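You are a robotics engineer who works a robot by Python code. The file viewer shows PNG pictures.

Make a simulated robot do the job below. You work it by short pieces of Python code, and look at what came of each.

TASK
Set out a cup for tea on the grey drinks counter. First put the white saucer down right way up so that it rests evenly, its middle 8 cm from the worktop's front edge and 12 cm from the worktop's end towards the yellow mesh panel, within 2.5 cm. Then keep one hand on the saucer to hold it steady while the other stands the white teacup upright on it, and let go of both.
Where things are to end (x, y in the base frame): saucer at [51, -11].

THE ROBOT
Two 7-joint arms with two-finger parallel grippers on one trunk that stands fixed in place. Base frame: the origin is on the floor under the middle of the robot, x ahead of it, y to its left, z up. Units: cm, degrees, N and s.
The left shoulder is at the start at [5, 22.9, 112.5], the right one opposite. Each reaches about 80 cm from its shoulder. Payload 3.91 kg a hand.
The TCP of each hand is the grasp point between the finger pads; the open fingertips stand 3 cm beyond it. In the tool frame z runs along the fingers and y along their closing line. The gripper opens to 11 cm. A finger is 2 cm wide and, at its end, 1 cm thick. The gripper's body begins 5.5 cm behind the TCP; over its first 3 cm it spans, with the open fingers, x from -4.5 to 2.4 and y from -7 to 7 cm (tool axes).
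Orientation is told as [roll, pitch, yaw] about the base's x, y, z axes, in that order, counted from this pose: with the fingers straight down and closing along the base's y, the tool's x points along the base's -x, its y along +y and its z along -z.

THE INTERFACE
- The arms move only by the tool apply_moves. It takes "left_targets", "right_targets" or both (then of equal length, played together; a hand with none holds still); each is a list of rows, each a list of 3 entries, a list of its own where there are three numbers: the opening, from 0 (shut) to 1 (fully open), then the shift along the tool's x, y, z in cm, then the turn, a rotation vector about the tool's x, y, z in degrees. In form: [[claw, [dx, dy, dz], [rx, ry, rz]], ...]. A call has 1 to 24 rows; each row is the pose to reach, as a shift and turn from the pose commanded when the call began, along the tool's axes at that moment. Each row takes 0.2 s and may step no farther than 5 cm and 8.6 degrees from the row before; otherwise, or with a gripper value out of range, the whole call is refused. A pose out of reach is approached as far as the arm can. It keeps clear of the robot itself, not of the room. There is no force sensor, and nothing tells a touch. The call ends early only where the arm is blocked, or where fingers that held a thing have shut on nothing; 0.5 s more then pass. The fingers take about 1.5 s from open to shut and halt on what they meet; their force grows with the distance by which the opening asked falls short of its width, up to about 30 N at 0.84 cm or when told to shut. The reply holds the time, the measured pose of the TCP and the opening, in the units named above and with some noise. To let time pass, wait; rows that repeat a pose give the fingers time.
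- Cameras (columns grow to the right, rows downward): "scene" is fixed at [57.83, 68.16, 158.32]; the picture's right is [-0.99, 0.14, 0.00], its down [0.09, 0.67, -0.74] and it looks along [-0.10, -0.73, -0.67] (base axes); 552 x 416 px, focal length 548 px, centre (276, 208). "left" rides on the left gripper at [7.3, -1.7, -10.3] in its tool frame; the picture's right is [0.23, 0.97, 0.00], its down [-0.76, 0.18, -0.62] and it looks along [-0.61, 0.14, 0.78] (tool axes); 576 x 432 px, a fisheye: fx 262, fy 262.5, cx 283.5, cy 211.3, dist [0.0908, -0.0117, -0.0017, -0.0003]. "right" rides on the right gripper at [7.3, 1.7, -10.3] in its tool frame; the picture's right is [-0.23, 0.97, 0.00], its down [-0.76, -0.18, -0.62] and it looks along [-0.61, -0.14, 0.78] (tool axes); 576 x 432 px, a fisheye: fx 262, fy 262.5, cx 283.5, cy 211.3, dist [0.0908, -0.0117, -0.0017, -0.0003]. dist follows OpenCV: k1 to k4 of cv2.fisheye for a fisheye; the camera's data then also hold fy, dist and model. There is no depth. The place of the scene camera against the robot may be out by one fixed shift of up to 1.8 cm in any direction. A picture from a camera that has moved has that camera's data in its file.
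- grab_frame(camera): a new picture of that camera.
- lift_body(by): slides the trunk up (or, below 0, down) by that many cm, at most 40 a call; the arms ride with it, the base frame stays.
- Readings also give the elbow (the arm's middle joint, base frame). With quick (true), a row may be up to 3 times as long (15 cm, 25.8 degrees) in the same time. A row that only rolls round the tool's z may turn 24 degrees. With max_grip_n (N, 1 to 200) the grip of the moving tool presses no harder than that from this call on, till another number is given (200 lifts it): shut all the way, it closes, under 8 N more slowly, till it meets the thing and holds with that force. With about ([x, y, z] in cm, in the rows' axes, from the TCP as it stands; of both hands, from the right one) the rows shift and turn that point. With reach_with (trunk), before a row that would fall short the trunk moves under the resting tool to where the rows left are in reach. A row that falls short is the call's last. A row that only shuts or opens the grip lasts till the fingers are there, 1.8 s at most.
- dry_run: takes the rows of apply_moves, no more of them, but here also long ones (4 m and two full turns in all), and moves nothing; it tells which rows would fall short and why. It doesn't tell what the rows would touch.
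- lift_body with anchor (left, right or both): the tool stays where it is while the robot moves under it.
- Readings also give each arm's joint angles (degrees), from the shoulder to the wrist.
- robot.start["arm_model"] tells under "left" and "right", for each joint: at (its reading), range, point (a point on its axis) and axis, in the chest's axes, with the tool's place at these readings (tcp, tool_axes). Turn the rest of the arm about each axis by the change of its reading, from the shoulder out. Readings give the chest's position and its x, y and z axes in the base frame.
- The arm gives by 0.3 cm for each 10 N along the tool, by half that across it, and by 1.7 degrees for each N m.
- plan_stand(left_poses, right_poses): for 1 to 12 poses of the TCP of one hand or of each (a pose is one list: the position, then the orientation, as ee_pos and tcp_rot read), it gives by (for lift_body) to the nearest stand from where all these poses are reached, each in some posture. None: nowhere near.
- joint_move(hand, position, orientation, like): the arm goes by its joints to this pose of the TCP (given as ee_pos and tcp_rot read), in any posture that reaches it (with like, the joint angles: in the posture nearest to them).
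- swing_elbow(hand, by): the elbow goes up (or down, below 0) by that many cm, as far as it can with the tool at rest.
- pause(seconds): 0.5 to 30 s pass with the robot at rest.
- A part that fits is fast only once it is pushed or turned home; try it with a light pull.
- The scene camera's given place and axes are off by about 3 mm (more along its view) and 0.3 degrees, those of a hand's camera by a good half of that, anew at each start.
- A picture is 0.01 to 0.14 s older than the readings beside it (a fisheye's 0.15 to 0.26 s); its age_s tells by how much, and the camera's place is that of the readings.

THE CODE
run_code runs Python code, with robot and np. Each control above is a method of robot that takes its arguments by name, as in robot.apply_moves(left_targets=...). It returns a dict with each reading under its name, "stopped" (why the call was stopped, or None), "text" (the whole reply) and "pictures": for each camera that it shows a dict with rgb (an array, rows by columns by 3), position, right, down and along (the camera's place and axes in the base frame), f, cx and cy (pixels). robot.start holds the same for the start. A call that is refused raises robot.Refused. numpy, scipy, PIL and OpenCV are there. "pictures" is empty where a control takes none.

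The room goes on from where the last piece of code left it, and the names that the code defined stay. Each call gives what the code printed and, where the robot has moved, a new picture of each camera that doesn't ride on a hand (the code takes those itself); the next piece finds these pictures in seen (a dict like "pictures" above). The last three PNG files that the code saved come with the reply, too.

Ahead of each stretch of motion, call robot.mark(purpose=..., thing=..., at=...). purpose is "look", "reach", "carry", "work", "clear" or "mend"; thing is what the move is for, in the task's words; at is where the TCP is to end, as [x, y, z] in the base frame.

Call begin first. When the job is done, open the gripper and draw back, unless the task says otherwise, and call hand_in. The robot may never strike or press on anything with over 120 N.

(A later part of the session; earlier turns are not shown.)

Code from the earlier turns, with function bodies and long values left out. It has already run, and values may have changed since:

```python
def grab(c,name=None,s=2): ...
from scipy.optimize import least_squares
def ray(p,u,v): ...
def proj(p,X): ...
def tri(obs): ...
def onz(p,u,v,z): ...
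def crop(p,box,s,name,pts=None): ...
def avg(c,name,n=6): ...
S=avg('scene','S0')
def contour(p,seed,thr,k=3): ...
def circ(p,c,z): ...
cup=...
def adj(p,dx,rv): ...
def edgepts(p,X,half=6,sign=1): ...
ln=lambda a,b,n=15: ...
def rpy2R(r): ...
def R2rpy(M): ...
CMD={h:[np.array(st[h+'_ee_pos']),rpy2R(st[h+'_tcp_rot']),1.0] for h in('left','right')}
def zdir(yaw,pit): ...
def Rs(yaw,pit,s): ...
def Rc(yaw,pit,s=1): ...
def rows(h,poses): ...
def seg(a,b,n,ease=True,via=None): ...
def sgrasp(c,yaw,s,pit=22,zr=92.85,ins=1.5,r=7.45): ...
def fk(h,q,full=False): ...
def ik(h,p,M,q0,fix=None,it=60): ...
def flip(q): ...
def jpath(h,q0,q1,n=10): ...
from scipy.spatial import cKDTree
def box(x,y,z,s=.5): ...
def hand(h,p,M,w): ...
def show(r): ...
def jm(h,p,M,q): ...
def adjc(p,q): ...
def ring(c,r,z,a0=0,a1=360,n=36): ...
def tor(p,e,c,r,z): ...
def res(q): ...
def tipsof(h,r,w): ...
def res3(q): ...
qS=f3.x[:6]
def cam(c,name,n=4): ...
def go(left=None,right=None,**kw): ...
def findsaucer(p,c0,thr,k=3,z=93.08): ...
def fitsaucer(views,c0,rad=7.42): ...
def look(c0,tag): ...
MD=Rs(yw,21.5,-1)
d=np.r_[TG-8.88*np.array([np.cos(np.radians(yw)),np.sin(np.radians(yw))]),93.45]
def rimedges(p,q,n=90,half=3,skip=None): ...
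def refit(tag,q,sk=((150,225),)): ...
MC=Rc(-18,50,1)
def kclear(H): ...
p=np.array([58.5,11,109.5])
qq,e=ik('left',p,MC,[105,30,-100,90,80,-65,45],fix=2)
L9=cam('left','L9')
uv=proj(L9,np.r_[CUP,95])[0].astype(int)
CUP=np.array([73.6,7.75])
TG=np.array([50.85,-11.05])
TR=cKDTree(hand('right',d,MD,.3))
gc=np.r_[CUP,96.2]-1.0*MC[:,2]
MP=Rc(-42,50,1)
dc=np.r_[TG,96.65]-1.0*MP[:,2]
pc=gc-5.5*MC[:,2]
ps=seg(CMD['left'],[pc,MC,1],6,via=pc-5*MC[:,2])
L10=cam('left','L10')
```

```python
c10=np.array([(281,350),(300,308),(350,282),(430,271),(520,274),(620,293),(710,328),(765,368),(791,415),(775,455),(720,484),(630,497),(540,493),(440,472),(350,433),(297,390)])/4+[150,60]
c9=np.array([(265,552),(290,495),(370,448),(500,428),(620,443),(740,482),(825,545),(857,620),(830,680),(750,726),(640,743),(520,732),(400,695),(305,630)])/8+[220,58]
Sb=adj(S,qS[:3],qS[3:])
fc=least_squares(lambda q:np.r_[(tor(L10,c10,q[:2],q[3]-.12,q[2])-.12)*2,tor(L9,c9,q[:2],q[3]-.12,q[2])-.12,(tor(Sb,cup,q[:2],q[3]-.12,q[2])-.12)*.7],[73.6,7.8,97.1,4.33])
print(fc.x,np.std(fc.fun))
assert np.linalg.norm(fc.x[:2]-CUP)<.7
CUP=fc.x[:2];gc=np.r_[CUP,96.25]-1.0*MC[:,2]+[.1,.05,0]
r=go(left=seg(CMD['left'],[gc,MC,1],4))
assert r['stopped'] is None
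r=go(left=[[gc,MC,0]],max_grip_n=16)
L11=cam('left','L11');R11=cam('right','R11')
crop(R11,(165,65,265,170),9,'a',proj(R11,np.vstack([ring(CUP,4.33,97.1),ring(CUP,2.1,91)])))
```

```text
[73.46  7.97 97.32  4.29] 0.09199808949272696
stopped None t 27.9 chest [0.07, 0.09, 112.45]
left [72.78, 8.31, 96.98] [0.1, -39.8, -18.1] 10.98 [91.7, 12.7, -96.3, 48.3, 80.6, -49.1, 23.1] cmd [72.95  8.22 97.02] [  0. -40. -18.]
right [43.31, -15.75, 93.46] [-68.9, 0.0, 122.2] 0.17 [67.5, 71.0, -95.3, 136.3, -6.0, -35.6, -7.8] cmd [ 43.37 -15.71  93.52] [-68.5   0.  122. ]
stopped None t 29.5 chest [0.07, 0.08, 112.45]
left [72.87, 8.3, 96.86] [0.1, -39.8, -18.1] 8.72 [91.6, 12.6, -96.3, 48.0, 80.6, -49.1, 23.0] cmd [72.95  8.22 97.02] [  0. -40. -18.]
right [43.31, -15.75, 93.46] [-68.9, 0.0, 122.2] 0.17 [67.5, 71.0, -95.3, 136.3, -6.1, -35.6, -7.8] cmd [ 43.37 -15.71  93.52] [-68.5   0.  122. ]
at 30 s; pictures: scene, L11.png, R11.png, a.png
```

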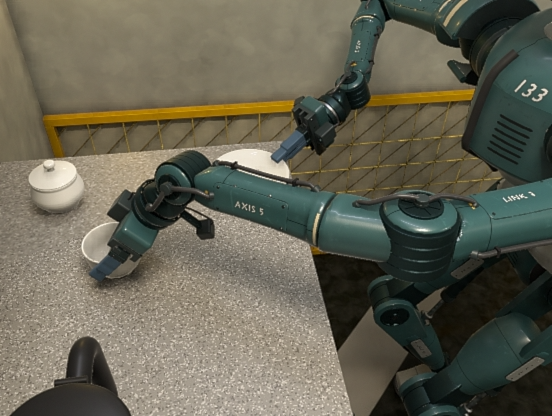

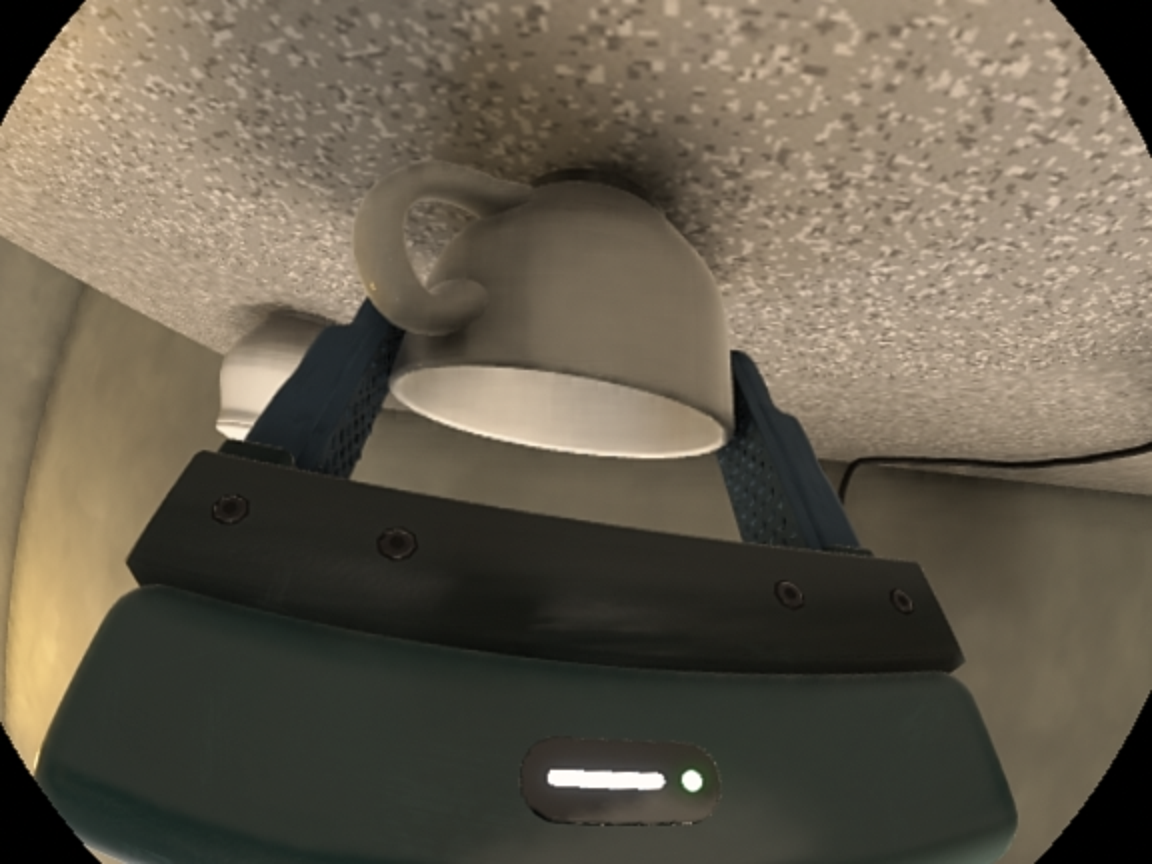

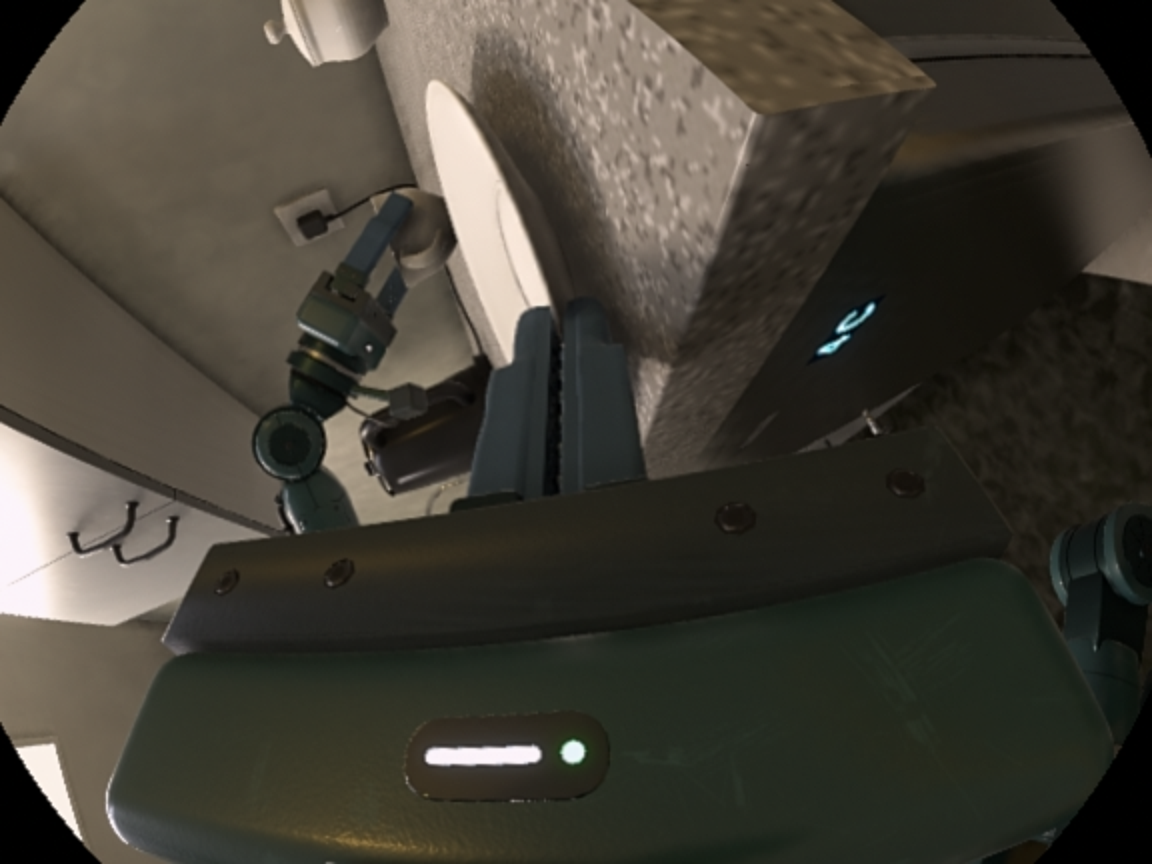

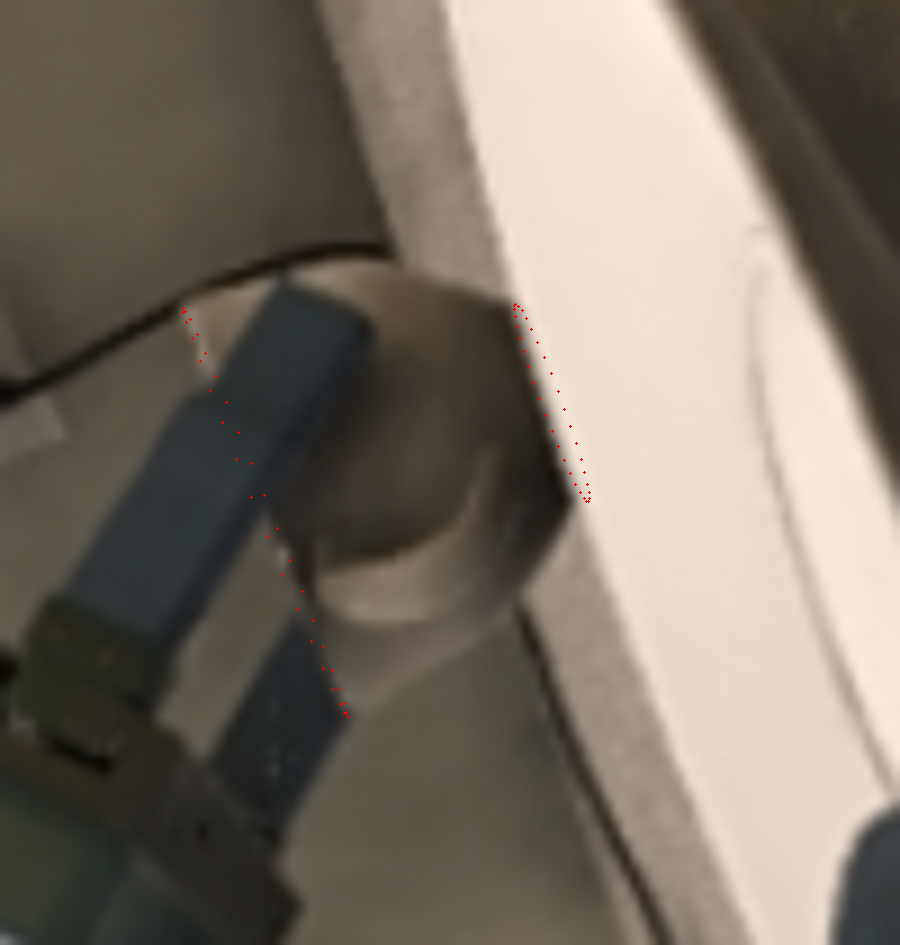

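```python
gm=np.array(r['left_ee_pos']);off=MC.T@(np.r_[CUP,91.0]-gm)
MP=Rc(-38,50,1);dc=np.r_[TG,91.45]-MP@off;print(off,dc)
robot.mark(purpose='carry',thing='white teacup',at=dc.round(1).tolist())
a=CMD['left'][0].copy();b=dc+[0,0,2.6];n=16
w=np.minimum(1,np.minimum(np.arange(n)+.8,n-np.arange(n)-.2)/3);T=np.cumsum(w)/w.sum()
ps=[[(1-t)**3*a+3*t*(1-t)**2*(a+[0,0,7])+3*t*t*(1-t)*(b+[0,0,3.5])+t**3*b,Rc(-18-20*(3*t*t-2*t**3),50,1),0] for t in T]
r=go(left=ps)
L12=cam('left','L12');R12=cam('right','R12');S12=cam('scene','S12')
```

```text
[ 3.26 -0.13  4.92] [ 50.4  -10.54  97.31]
stopped None t 33.2 chest [0.08, 0.08, 112.45]
left [50.42, -10.42, 99.94] [-0.2, -39.8, -37.9] 8.72 [101.2, 10.1, -98.9, 94.7, 67.7, -56.5, 57.3] cmd [ 50.4  -10.54  99.91] [  0. -40. -38.]
right [43.32, -15.75, 93.46] [-68.9, -0.1, 122.2] 0.17 [67.5, 71.0, -95.3, 136.3, -6.1, -35.6, -7.8] cmd [ 43.37 -15.71  93.52] [-68.5   0.  122. ]
at 33 s; pictures: scene, L12.png, R12.png, S12.png
```

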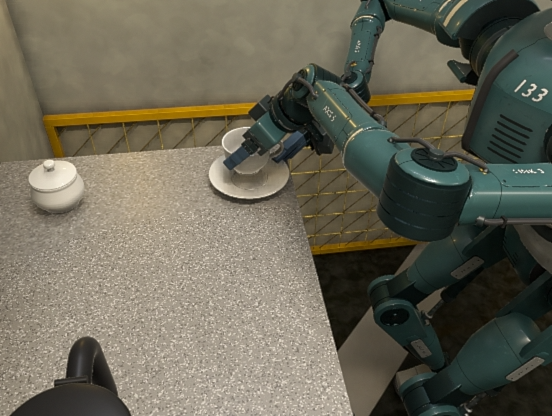

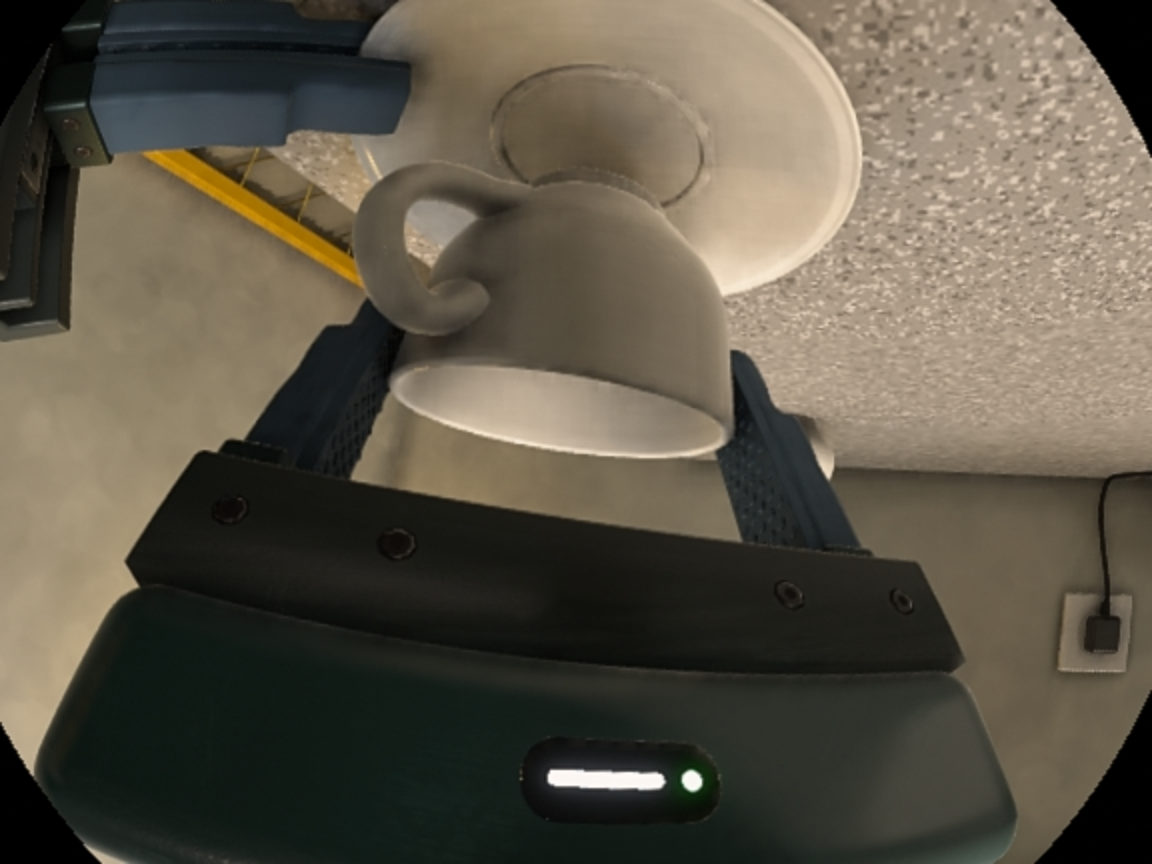

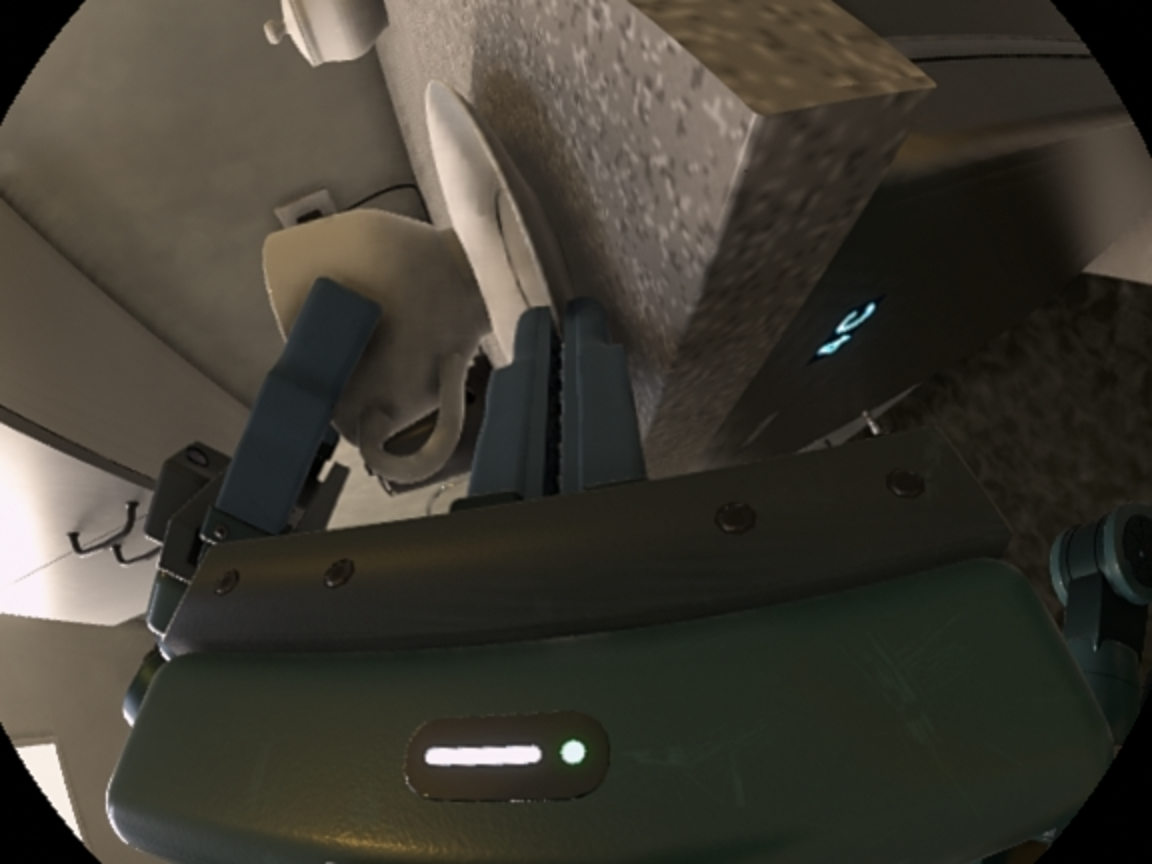

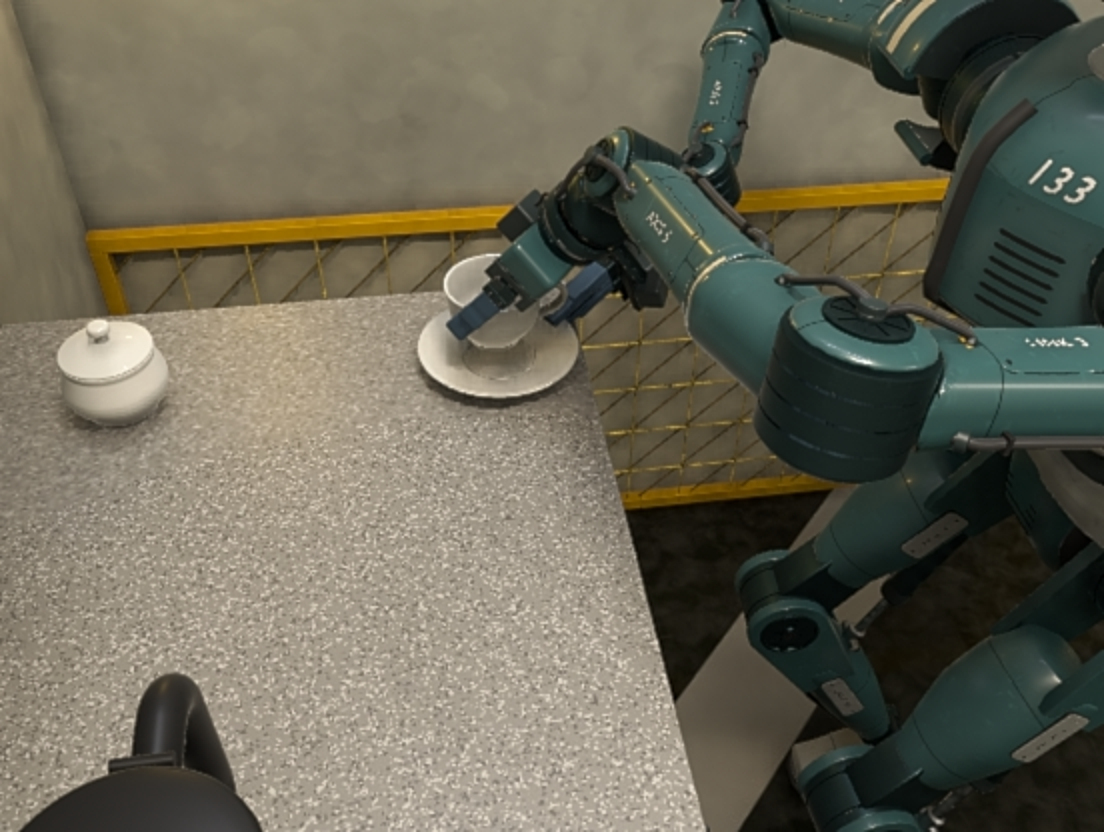

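```python
wl=np.array([(493,125),(503,95),(540,72),(590,65),(640,76),(680,103),(701,135),(704,160),(693,188),(665,207),(500,155),(518,178)])/2
for z in(91.3,91.5,91.7):print(z,circ(L12,wl,z))
rl=np.array([(762,0),(810,42),(845,95),(862,155),(852,210),(820,252),(770,283),(727,295),(400,0),(362,45)])/2
for z in(92.9,93.08,93.2):print(z,circ(L12,rl,z))
cr=np.array([(389,385),(405,368),(450,362),(520,365),(600,376),(670,393),(720,413),(734,430),(720,448),(680,457),(620,457),(550,448),(480,432),(420,410)])/2
fc=least_squares(lambda q:tor(L12,cr,q[:2],4.3-.12,q[2])-.12,[51,-11,100.3]);print('cup rim',fc.x,np.std(fc.fun))
fc0=least_squares(lambda q:tor(L11,cr,q[:2],4.3-.12,q[2])-.12,[73.5,8,97.3]);print('cup rim at pick',fc0.x)
crop(L12,(160,0,450,240),4,'a',np.vstack([proj(L12,np.vstack([ring(TG,7.42,93.08),ring(TG,3.2,91.5),ring(fc.x,4.3,fc.x[2]),ring(fc.x,2.0,fc.x[2]-6.25)]))]))
crop(R12,(110,30,310,250),5,'b',np.vstack([proj(R12,np.vstack([ring(TG,7.42,93.08),ring(TG,3.2,91.5),ring(fc.x,4.3,fc.x[2]),ring(fc.x,2.0,fc.x[2]-6.25)]))]))
```

```text
91.3 (array([ 51.33, -11.28,   3.38]), np.float64(0.083))
91.5 (array([ 51.13, -11.16,   3.32]), np.float64(0.081))
91.7 (array([ 50.94, -11.04,   3.27]), np.float64(0.08))
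92.9 (array([ 51.44, -11.26,   7.76]), np.float64(0.045))
93.08 (array([ 51.23, -11.14,   7.63]), np.float64(0.044))
93.2 (array([ 51.1 , -11.05,   7.53]), np.float64(0.043))
cup rim [ 51.27 -11.04 100.15] 0.04960120999799292
cup rim at pick [73.76  8.05 97.1 ]
at 33 s; pictures: a.png, b.png
```

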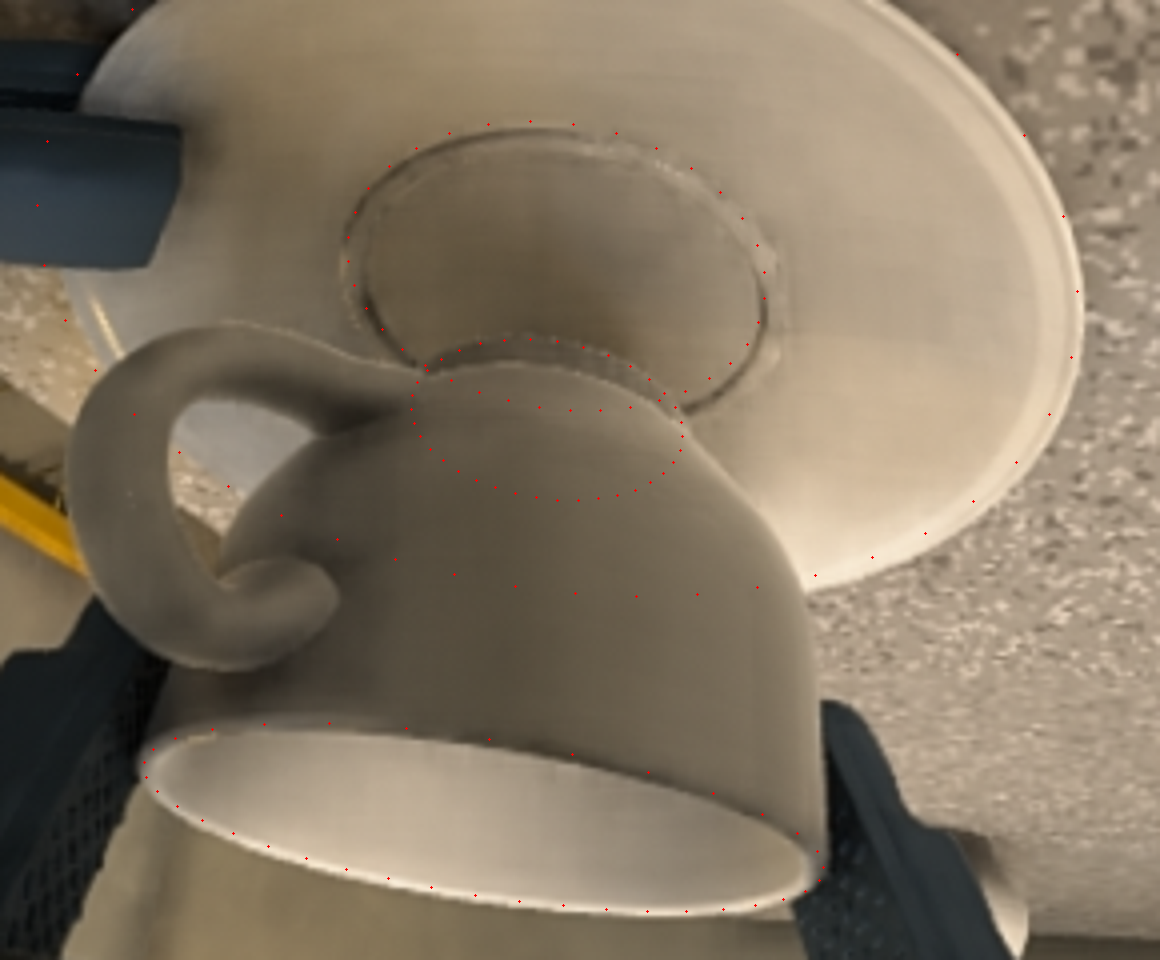

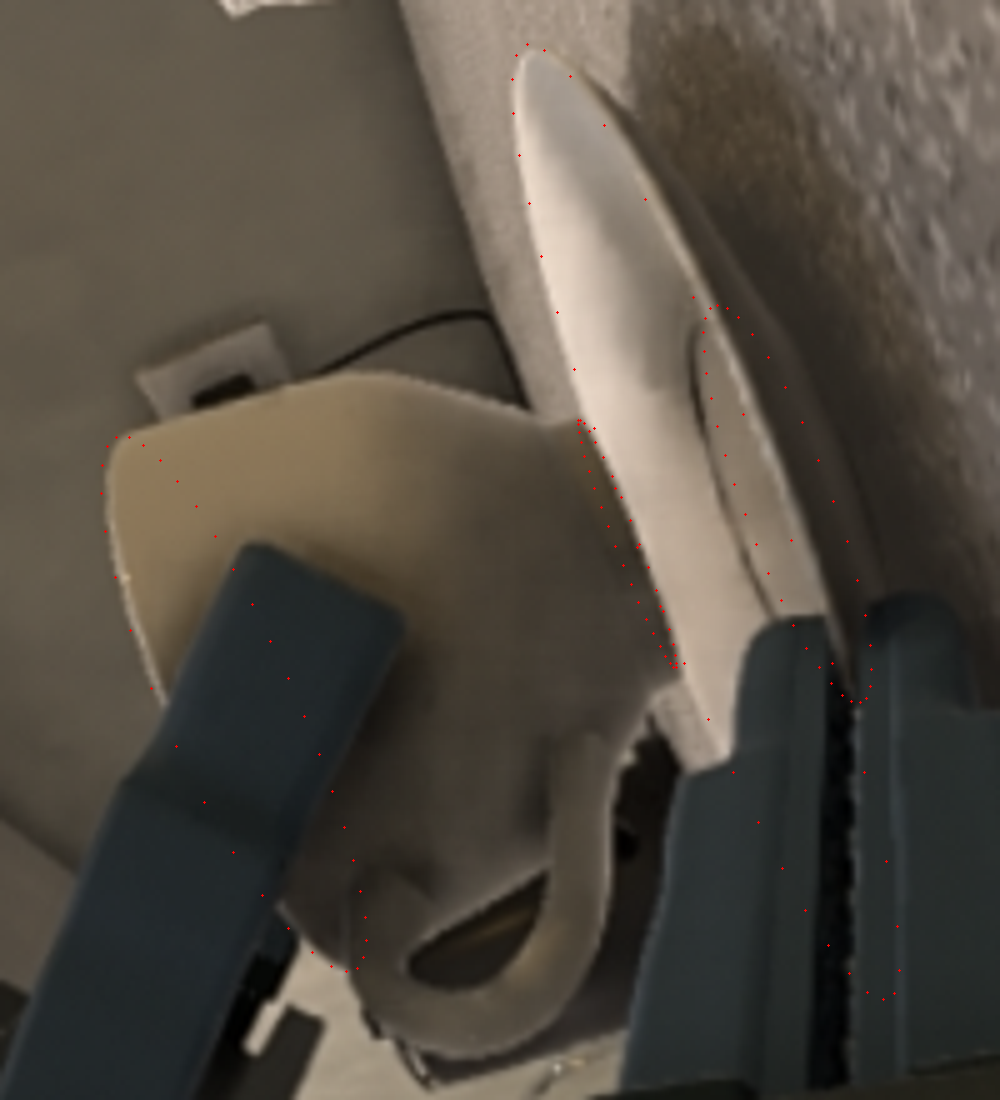

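```python
dc=np.array([50.15,-10.54,97.45])
robot.mark(purpose='carry',thing='white teacup',at=dc.round(1).tolist())
a=CMD['left'][0].copy()
r=go(left=[[a+(dc-a)*t,MP,0] for t in(.2,.48,.72,.87,.95,1)])
L13=cam('left','L13');R13=cam('right','R13')
crop(L13,(160,0,450,240),4,'a');crop(R13,(110,30,310,250),5,'b')
```

```text
stopped None t 34.6 chest [0.06, 0.09, 112.45]
left [50.16, -10.59, 97.63] [-0.2, -39.9, -37.7] 8.72 [98.8, 9.7, -100.2, 95.2, 64.0, -55.6, 59.5] cmd [ 50.15 -10.54  97.45] [  0. -40. -38.]
right [43.33, -15.74, 93.5] [-69.1, 0.1, 122.2] 0.17 [67.5, 71.0, -95.3, 136.3, -6.1, -35.6, -7.9] cmd [ 43.37 -15.71  93.52] [-68.5   0.  122. ]
at 35 s; pictures: scene, R13.png, a.png, b.png
```

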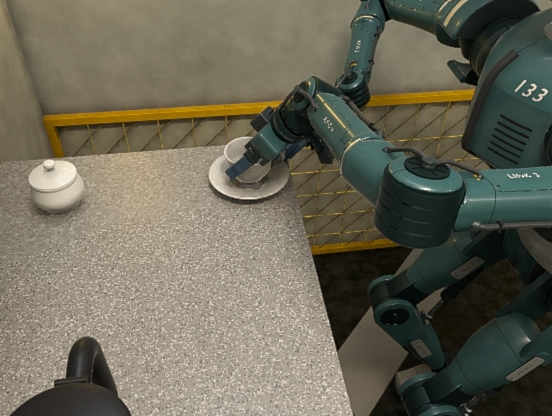

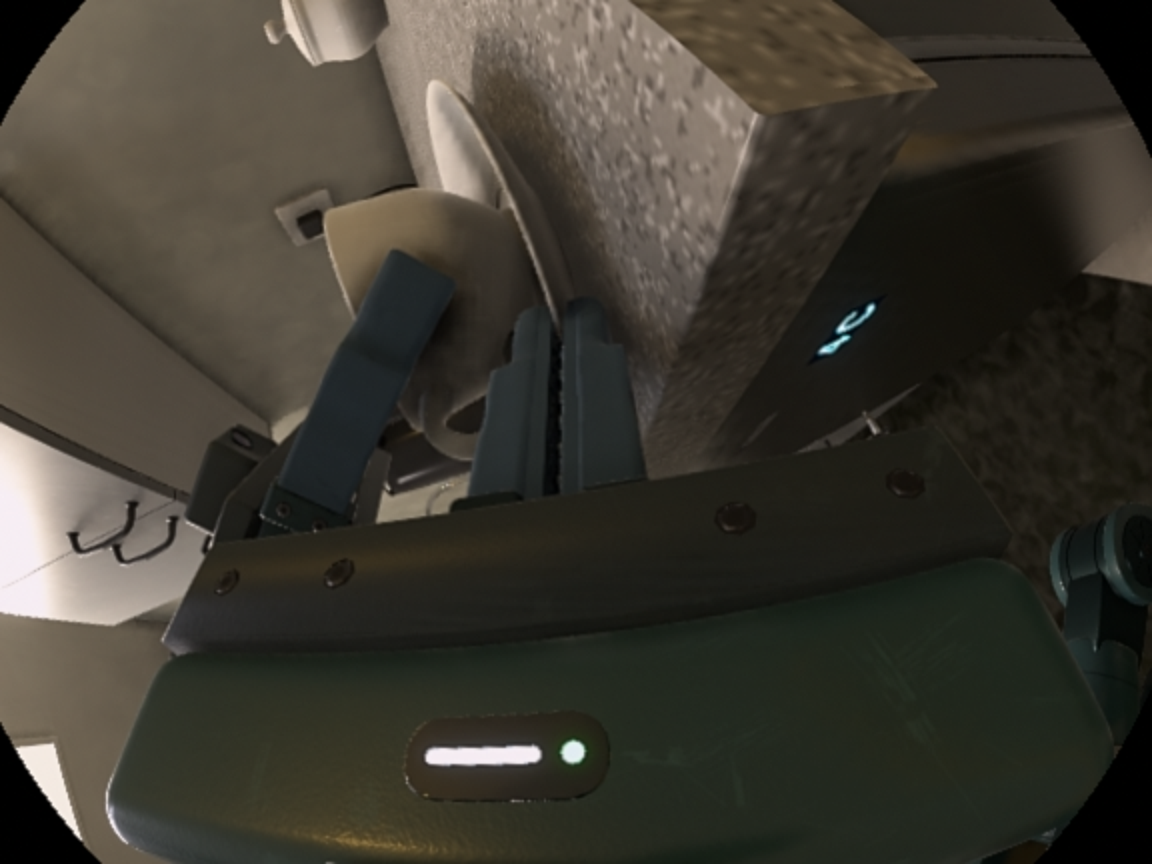

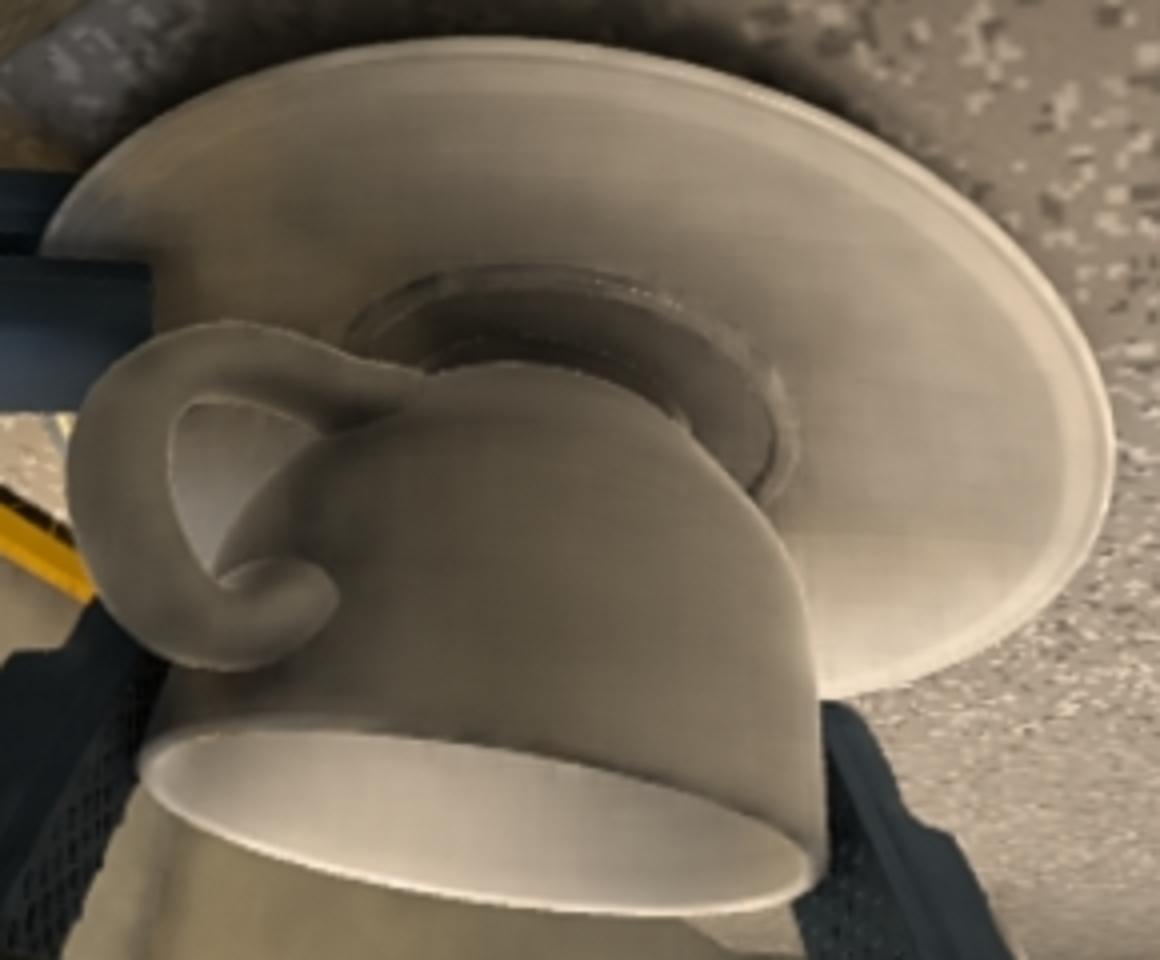

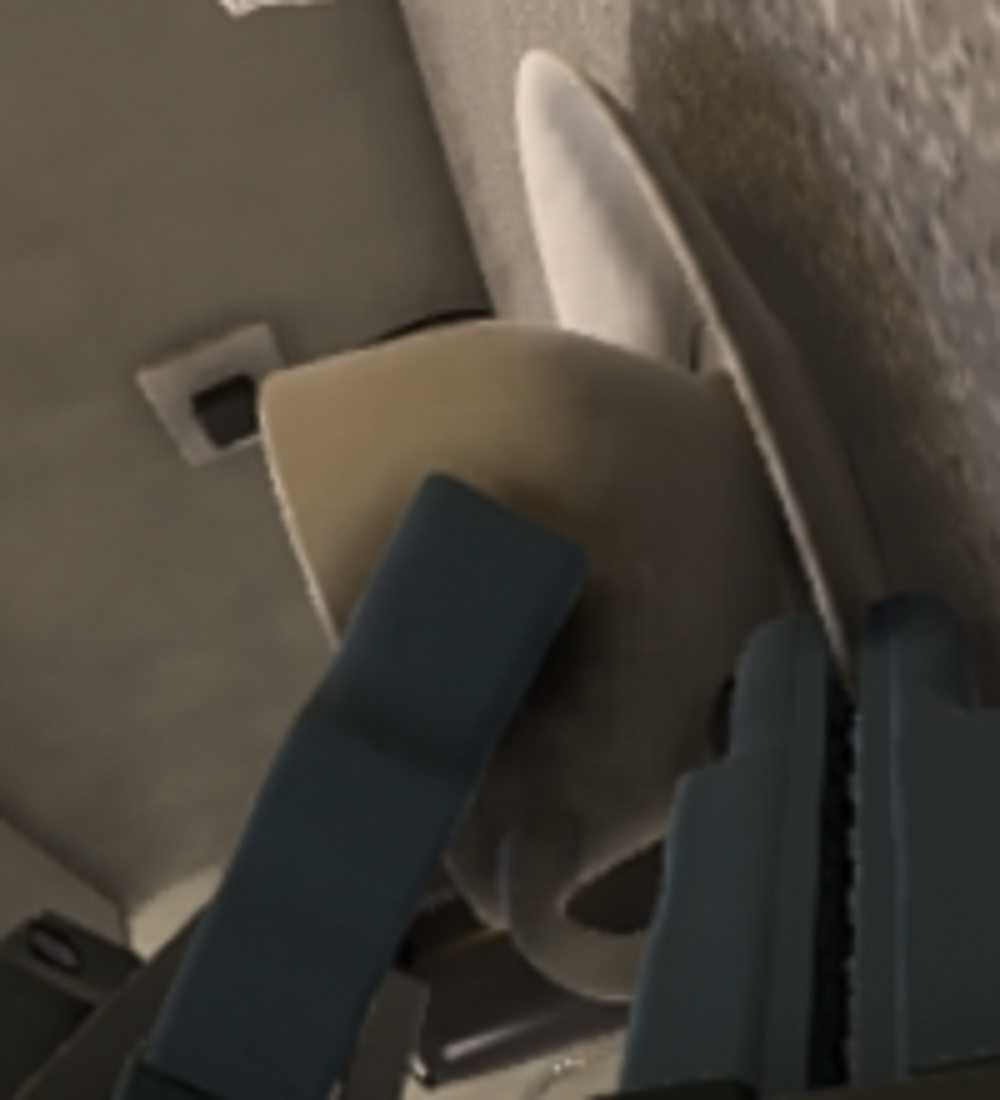

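```python
dc[2]=97.27
r=go(left=[[dc,MP,0]])
e=dc-13*MP[:,2]+[0,3,2]
robot.mark(purpose='clear',thing='white teacup',at=e.round(1).tolist())
r=go(left=[[dc,MP,10.6/11]])
assert r['left_grip_width']>10 and r['stopped'] is None
r=go(left=seg(CMD['left'],[e,MP,1],8,via=dc-8*MP[:,2]+[0,0,2]))
L14=cam('left','L14');R14=cam('right','R14');S14=cam('scene','S14')
```

```text
stopped None t 35.3 chest [0.04, 0.1, 112.46]
left [50.16, -10.61, 97.58] [0.2, -40.3, -38.0] 8.72 [98.7, 9.7, -100.4, 95.4, 63.1, -55.6, 60.0] cmd [ 50.15 -10.54  97.27] [  0. -40. -38.]
right [43.33, -15.73, 93.5] [-69.1, 0.1, 122.2] 0.17 [67.5, 71.0, -95.3, 136.3, -6.2, -35.6, -7.9] cmd [ 43.37 -15.71  93.52] [-68.5   0.  122. ]
stopped None t 35.8 chest [0.06, 0.09, 112.44]
left [50.12, -10.66, 97.33] [-0.2, -39.8, -37.9] 10.64 [98.4, 9.6, -100.4, 95.2, 63.4, -55.4, 59.8] cmd [ 50.15 -10.54  97.27] [  0. -40. -38.]
right [43.33, -15.74, 93.49] [-69.1, 0.0, 122.2] 0.17 [67.4, 71.0, -95.3, 136.3, -6.2, -35.6, -7.8] cmd [ 43.37 -15.71  93.52] [-68.5   0.  122. ]
stopped None t 37.9 chest [-0.04, 0.05, 112.55]
left [43.54, -2.29, 109.21] [-0.2, -40.1, -37.9] 10.93 [112.3, 27.0, -91.3, 116.2, 78.5, -65.3, 58.7] cmd [ 43.57  -2.4  109.23] [  0. -40. -38.]
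right [43.32, -15.74, 93.48] [-69.1, 0.0, 122.2] 0.17 [67.2, 71.0, -95.3, 136.2, -6.5, -35.6, -7.6] cmd [ 43.37 -15.71  93.52] [-68.5   0.  122. ]
at 38 s; pictures: scene, L14.png, R14.png, S14.png
```

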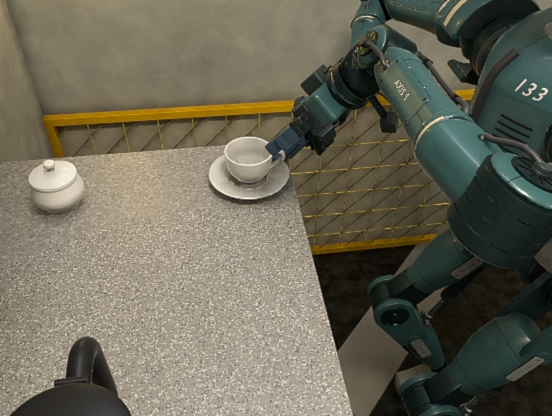

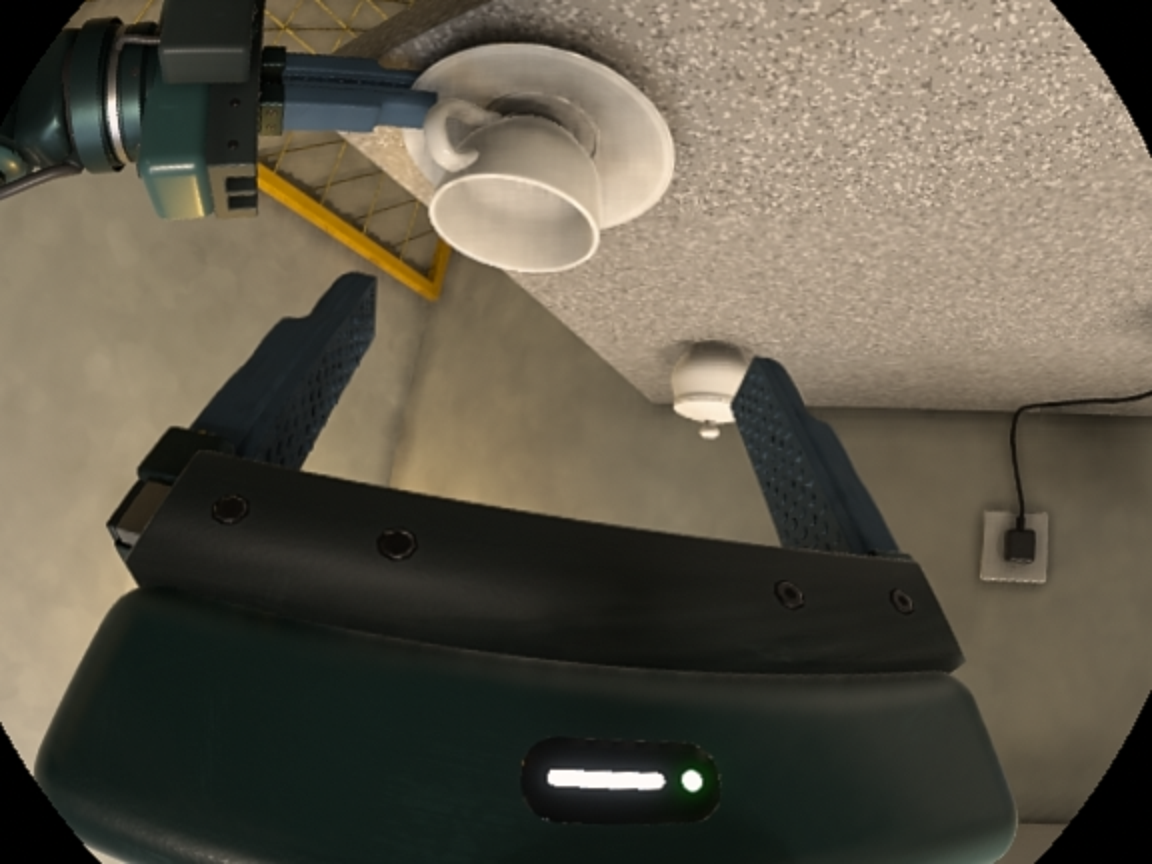

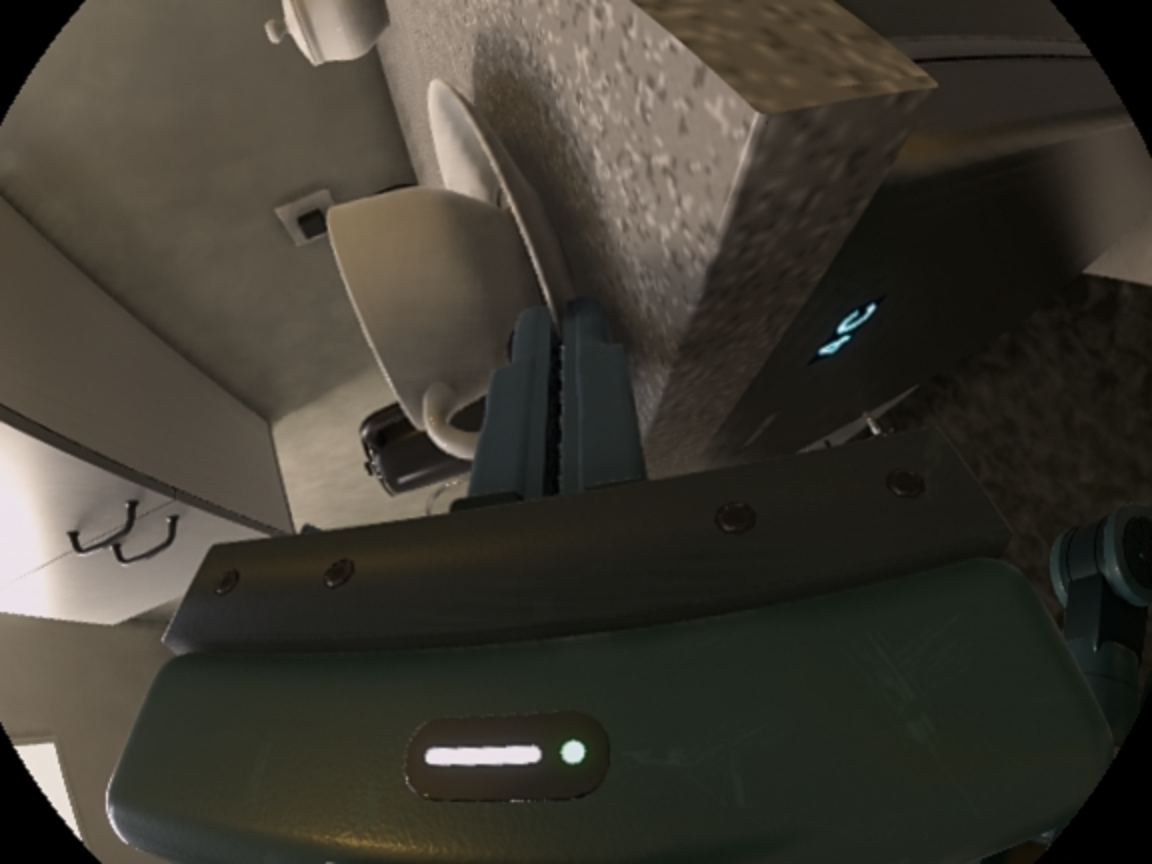

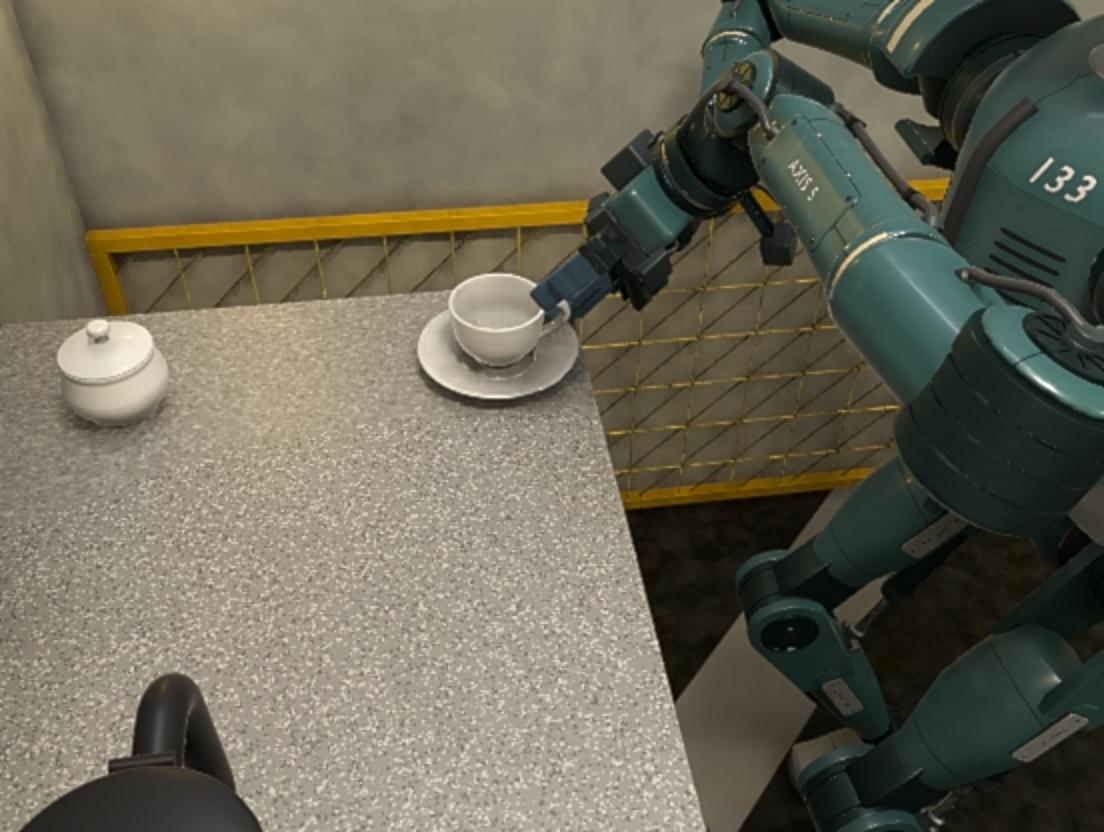

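```python
a=CMD['right'][0].copy();z=MD[:,2];w=1.6/11;up=np.array([0,0,.45])
b=a+up-3*z
ps1=[[a+up*.4,MD,1.25/11],[a+up,MD,w]]
ps2=[[a+up-.6*z,MD,w],[a+up-1.7*z,MD,w],[b+[0,-.4,0],MD,w],[b+[-.6,-2.6,0],MD,w],[b+[-1.5,-5.4,0],MD,.25],[b+[-2.5,-8.4,.2],MD,.45],[b+[-3.4,-11.2,.6],MD,.65],[b+[-3.9,-13.2,1],MD,.85],[b+[-4.1,-14,1.2],MD,1]]
t=robot.dry_run(right_targets=rows('right',ps1+ps2))['text'];print(t)
if t.startswith('every'):
    robot.mark(purpose='clear',thing='white saucer',at=ps2[-1][0].round(1).tolist())
    r=go(right=ps1)
    assert r['right_grip_width']>1.2 and r['stopped'] is None
    r=go(right=ps2)
    L15=cam('left','L15');R15=cam('right','R15');S15=cam('scene','S15')
```

```text
every row is in reach
stopped None t 38.6 chest [-0.03, 0.04, 112.55]
left [43.57, -2.33, 109.19] [-0.1, -40.0, -37.8] 10.93 [112.3, 26.9, -91.3, 116.1, 78.5, -65.3, 58.7] cmd [ 43.57  -2.4  109.23] [  0. -40. -38.]
right [43.38, -15.77, 93.92] [-68.5, 0.1, 122.2] 1.58 [68.2, 71.3, -95.5, 136.7, -4.6, -35.8, -8.7] cmd [ 43.37 -15.71  93.97] [-68.5   0.  122. ]
stopped None t 40.8 chest [-0.02, 0.04, 112.55]
left [43.57, -2.33, 109.19] [-0.1, -40.0, -37.8] 10.93 [112.3, 26.9, -91.3, 116.1, 78.4, -65.3, 58.7] cmd [ 43.57  -2.4  109.23] [  0. -40. -38.]
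right [36.94, -31.17, 96.23] [-68.5, 0.2, 122.2] 10.98 [73.4, 109.0, -100.1, 136.7, -16.9, 1.7, 0.4] cmd [ 36.9  -31.18  96.27] [-68.5   0.  122. ]
at 41 s; pictures: scene, L15.png, R15.png, S15.png
```

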